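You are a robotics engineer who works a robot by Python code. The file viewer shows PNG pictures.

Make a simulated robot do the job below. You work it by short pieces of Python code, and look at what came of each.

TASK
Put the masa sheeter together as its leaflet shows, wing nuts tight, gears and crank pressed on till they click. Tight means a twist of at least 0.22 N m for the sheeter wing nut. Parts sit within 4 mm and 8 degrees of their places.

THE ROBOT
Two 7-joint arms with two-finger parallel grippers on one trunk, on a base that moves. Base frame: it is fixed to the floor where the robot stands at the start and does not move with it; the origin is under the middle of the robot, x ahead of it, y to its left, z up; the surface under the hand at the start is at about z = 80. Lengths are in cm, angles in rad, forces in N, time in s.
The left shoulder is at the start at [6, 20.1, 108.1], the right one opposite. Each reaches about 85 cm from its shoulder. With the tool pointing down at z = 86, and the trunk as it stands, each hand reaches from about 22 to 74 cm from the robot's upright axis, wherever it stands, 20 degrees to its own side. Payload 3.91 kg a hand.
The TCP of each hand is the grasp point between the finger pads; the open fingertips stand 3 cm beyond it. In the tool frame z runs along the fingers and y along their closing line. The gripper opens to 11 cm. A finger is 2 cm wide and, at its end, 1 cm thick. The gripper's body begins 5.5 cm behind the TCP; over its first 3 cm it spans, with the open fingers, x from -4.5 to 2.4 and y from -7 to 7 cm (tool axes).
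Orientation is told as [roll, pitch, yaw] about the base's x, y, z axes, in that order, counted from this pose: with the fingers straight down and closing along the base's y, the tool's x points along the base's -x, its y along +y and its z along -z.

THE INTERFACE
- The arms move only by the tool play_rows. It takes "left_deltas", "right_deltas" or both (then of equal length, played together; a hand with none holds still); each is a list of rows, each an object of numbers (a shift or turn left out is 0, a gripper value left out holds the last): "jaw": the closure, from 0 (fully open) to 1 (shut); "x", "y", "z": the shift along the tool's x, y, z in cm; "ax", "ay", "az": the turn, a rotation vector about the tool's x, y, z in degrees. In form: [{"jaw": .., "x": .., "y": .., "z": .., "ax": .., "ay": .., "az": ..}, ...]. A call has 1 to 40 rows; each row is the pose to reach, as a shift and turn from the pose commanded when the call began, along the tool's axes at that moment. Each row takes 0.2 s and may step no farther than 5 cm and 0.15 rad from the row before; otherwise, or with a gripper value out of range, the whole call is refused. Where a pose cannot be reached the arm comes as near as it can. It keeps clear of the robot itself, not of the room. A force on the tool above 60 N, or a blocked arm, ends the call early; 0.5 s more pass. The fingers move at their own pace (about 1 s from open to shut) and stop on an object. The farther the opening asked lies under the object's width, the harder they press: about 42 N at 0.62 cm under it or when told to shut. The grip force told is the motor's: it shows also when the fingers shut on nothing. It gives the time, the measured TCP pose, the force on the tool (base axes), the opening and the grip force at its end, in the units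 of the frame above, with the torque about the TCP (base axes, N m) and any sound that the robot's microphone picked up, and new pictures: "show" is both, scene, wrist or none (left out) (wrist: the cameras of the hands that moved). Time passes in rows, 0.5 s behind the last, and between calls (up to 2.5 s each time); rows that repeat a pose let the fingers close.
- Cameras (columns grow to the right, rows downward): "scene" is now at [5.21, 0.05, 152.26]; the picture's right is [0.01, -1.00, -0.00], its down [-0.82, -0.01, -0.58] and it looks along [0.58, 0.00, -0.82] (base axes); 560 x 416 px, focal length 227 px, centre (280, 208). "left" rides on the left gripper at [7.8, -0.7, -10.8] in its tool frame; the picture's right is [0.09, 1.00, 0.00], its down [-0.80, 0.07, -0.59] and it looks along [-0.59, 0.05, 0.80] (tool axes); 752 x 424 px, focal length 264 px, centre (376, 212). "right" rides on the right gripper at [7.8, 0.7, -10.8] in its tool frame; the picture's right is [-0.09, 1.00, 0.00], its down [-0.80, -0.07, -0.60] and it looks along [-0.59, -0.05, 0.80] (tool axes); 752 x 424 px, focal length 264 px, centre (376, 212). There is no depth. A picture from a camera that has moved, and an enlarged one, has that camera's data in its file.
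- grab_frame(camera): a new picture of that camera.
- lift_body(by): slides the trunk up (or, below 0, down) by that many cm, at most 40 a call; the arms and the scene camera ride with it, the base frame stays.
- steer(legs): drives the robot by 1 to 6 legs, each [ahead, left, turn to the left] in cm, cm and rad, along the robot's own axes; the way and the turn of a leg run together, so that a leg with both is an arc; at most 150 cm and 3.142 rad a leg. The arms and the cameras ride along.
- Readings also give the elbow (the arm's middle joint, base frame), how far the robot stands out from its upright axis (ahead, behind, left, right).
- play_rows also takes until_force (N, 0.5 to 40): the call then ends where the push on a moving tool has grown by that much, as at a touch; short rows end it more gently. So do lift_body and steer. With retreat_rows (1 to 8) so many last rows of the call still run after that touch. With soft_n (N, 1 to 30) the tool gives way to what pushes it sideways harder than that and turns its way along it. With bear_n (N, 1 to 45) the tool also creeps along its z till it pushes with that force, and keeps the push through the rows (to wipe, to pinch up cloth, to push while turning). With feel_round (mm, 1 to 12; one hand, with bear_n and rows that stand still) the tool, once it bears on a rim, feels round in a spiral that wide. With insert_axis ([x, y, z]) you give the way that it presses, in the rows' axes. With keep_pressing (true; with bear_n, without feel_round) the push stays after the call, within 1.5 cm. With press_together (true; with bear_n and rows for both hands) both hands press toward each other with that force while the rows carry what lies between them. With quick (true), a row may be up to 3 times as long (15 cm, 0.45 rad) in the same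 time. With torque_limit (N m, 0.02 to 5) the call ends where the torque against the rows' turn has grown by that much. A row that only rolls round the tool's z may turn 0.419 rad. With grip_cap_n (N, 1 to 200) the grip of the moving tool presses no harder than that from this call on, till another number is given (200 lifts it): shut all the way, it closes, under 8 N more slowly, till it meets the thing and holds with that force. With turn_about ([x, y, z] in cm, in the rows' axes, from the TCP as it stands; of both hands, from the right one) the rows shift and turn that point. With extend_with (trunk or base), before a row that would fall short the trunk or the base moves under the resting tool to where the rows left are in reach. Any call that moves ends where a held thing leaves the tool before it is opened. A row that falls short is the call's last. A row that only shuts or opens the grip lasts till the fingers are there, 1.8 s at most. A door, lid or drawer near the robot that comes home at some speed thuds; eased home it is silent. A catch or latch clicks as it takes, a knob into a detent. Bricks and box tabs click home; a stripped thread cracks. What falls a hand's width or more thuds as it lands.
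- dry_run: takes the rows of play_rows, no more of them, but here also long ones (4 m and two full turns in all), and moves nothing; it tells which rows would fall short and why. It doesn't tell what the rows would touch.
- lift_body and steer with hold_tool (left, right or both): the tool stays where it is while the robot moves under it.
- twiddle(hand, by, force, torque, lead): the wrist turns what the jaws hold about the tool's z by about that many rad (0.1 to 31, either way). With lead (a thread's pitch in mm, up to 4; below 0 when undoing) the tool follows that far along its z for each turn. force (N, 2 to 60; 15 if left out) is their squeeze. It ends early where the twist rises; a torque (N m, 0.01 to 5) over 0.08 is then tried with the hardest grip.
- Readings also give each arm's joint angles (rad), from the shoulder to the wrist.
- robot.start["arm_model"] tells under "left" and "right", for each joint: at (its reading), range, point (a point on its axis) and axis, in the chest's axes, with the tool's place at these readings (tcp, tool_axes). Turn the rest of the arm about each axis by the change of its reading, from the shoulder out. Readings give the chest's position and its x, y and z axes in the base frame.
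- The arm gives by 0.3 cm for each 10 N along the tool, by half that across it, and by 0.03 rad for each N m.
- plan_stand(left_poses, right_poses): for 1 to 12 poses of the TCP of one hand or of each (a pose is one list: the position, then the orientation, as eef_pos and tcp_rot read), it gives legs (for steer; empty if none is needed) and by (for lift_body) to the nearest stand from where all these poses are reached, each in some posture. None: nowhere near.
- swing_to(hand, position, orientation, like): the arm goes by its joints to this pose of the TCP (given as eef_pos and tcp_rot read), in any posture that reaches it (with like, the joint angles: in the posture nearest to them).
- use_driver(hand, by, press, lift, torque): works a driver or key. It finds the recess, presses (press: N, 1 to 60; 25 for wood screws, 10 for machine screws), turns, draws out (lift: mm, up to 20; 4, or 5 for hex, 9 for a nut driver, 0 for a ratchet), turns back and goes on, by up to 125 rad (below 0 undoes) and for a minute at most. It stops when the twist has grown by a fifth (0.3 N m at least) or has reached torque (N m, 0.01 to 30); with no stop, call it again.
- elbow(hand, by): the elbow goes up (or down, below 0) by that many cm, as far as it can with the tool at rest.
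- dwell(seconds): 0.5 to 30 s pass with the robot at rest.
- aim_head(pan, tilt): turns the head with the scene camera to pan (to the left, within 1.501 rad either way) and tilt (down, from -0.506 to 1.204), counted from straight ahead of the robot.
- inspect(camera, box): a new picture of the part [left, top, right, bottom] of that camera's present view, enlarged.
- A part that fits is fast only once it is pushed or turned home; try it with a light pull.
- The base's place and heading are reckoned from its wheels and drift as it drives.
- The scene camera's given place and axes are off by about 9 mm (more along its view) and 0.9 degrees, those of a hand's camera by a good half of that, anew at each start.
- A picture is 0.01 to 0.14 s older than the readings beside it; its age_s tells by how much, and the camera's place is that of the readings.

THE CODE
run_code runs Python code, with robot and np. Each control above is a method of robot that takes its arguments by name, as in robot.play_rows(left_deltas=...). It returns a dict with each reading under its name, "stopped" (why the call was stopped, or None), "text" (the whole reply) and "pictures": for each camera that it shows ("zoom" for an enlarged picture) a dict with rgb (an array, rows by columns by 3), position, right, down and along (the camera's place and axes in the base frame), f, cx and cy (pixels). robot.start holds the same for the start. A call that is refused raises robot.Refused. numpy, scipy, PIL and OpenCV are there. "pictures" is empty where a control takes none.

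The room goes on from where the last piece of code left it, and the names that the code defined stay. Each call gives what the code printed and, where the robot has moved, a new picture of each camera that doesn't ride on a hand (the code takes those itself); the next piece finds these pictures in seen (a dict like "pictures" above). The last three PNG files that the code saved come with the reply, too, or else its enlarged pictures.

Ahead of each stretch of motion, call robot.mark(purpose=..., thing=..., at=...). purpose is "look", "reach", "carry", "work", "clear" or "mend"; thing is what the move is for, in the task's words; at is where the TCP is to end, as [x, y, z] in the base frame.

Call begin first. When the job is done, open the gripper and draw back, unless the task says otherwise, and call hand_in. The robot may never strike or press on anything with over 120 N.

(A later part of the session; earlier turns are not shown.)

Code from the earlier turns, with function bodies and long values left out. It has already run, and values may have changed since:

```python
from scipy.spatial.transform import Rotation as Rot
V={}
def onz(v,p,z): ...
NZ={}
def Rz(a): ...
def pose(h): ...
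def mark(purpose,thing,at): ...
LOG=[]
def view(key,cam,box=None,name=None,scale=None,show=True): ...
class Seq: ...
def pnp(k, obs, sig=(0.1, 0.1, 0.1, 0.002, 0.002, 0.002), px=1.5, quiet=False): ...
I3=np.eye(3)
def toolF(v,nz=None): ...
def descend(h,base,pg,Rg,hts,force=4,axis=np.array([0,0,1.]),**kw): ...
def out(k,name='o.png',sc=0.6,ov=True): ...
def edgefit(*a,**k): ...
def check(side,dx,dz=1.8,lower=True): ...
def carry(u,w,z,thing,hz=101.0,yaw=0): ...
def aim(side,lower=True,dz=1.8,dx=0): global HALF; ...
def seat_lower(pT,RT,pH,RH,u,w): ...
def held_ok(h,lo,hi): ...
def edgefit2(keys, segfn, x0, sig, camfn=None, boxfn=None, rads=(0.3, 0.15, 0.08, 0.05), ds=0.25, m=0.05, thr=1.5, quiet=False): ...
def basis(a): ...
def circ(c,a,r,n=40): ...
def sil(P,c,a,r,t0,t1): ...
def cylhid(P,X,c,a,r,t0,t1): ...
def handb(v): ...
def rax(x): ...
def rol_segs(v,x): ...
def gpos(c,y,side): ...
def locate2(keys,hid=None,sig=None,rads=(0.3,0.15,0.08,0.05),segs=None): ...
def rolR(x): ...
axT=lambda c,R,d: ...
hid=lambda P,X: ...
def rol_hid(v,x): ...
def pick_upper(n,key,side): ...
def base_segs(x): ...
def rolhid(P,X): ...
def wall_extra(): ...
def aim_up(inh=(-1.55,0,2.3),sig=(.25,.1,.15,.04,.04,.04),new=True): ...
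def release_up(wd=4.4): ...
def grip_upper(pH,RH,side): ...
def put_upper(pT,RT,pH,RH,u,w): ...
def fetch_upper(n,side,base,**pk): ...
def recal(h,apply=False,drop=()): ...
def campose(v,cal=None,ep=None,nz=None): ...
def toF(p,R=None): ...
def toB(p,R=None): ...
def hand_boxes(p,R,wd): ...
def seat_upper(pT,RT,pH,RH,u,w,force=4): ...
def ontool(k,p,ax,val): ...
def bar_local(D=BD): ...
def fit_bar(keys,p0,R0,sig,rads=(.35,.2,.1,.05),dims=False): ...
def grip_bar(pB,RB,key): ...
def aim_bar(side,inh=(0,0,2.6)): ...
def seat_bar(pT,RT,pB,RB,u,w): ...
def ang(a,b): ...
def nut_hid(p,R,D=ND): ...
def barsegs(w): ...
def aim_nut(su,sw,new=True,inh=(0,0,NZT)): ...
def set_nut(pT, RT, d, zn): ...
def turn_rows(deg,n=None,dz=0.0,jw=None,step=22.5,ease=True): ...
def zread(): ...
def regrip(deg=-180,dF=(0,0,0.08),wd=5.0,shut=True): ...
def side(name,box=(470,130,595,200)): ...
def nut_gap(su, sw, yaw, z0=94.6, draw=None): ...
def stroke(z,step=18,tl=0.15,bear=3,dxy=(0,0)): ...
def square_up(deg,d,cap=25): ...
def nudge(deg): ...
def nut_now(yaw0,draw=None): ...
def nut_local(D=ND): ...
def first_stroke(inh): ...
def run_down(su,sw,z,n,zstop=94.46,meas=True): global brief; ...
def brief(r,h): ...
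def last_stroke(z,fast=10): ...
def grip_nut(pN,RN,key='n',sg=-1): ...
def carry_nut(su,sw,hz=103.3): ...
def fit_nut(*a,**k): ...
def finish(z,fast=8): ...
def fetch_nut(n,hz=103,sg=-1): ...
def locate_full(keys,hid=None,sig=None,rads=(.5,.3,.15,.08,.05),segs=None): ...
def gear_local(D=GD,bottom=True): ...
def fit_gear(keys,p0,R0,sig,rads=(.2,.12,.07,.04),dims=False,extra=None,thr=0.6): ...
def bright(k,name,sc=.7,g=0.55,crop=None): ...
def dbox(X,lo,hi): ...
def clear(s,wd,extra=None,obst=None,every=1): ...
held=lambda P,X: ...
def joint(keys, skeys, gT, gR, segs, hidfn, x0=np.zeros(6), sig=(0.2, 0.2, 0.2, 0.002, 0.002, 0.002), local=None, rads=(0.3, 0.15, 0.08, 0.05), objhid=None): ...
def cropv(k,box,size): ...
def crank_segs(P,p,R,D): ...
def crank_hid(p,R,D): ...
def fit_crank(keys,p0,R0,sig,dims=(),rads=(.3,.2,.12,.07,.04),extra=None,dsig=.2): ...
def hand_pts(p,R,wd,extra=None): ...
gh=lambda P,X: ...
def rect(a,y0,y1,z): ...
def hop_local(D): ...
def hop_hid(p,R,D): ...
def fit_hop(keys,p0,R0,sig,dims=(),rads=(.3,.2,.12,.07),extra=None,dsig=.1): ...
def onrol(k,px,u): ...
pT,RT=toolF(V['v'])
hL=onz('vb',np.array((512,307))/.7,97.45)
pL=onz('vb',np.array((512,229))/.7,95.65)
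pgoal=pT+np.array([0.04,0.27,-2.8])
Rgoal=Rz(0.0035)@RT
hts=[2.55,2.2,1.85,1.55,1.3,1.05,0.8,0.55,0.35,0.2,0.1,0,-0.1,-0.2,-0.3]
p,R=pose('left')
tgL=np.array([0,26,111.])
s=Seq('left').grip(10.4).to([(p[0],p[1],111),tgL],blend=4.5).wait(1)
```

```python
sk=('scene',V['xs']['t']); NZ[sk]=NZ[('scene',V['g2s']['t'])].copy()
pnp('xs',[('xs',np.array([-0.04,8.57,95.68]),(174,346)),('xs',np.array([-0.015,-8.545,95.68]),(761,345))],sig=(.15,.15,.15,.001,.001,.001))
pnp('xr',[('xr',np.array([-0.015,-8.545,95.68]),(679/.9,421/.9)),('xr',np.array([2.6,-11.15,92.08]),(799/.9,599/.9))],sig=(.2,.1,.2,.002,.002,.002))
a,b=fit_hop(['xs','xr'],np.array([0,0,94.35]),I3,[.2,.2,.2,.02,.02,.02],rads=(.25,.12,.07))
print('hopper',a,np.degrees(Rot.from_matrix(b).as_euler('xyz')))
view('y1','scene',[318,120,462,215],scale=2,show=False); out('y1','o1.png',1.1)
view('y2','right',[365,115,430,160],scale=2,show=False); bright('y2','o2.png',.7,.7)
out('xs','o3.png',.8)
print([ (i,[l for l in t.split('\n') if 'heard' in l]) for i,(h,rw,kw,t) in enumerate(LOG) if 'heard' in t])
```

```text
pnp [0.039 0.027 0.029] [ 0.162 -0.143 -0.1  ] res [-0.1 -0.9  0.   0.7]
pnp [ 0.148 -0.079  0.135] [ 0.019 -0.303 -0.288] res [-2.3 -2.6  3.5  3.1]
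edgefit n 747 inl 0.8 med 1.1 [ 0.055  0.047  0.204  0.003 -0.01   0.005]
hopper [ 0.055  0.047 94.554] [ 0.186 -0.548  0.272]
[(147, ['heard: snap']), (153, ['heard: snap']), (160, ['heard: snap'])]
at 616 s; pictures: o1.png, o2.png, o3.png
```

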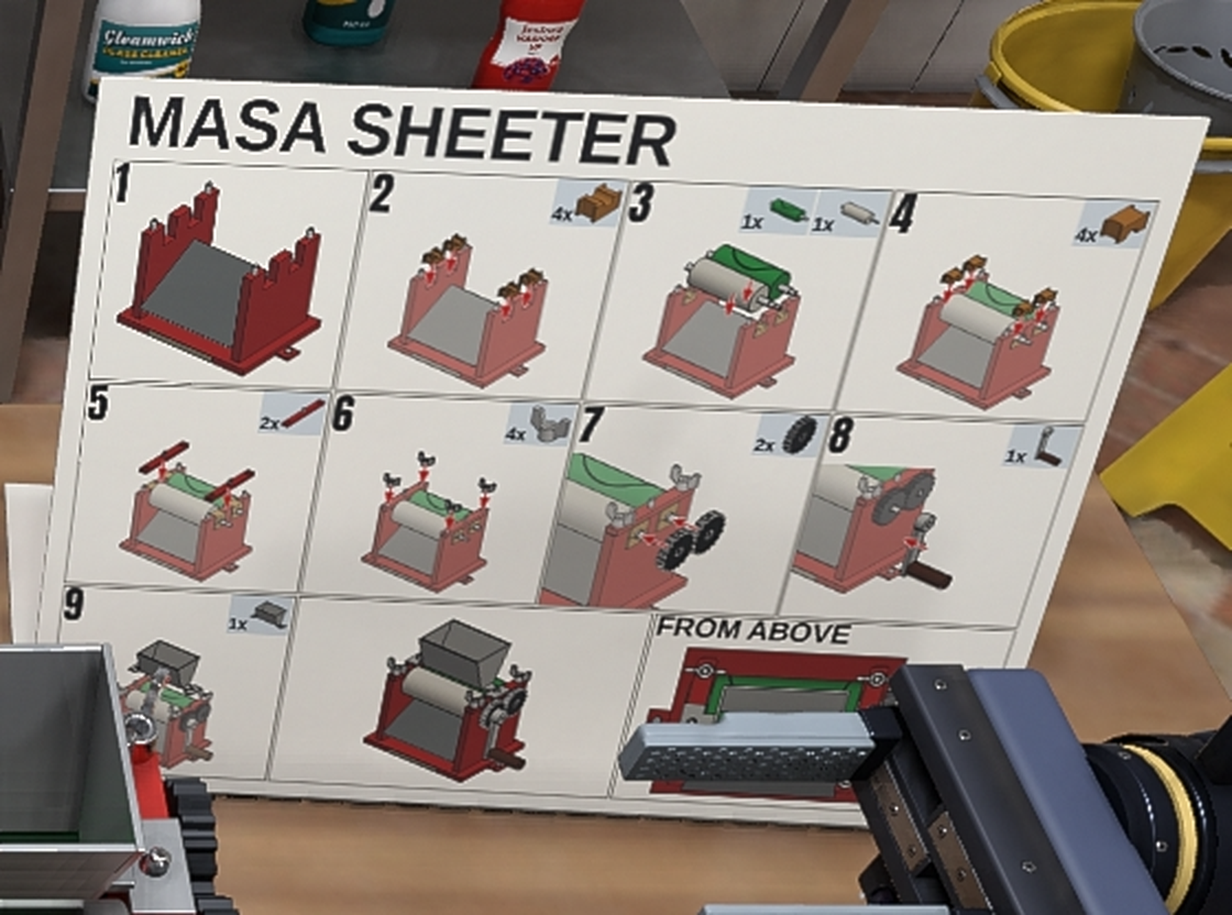

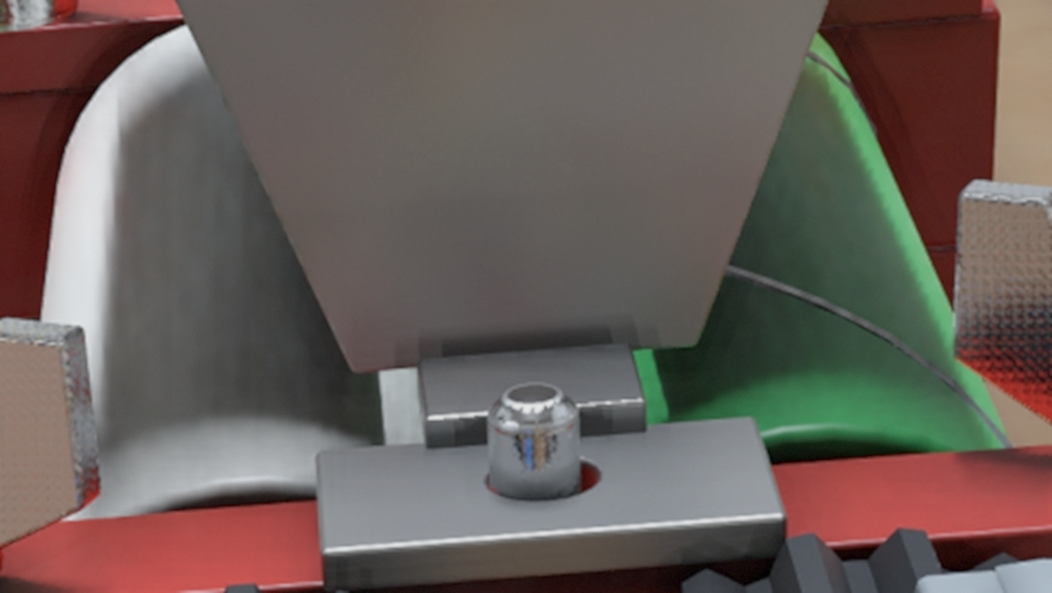

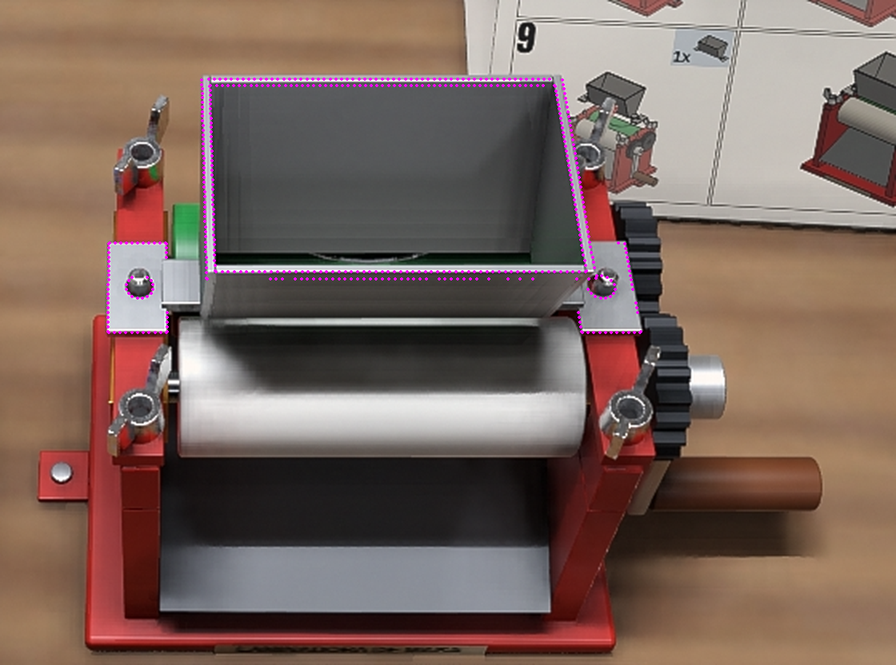

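Request:
hand_in()

```text
Handed in.
```

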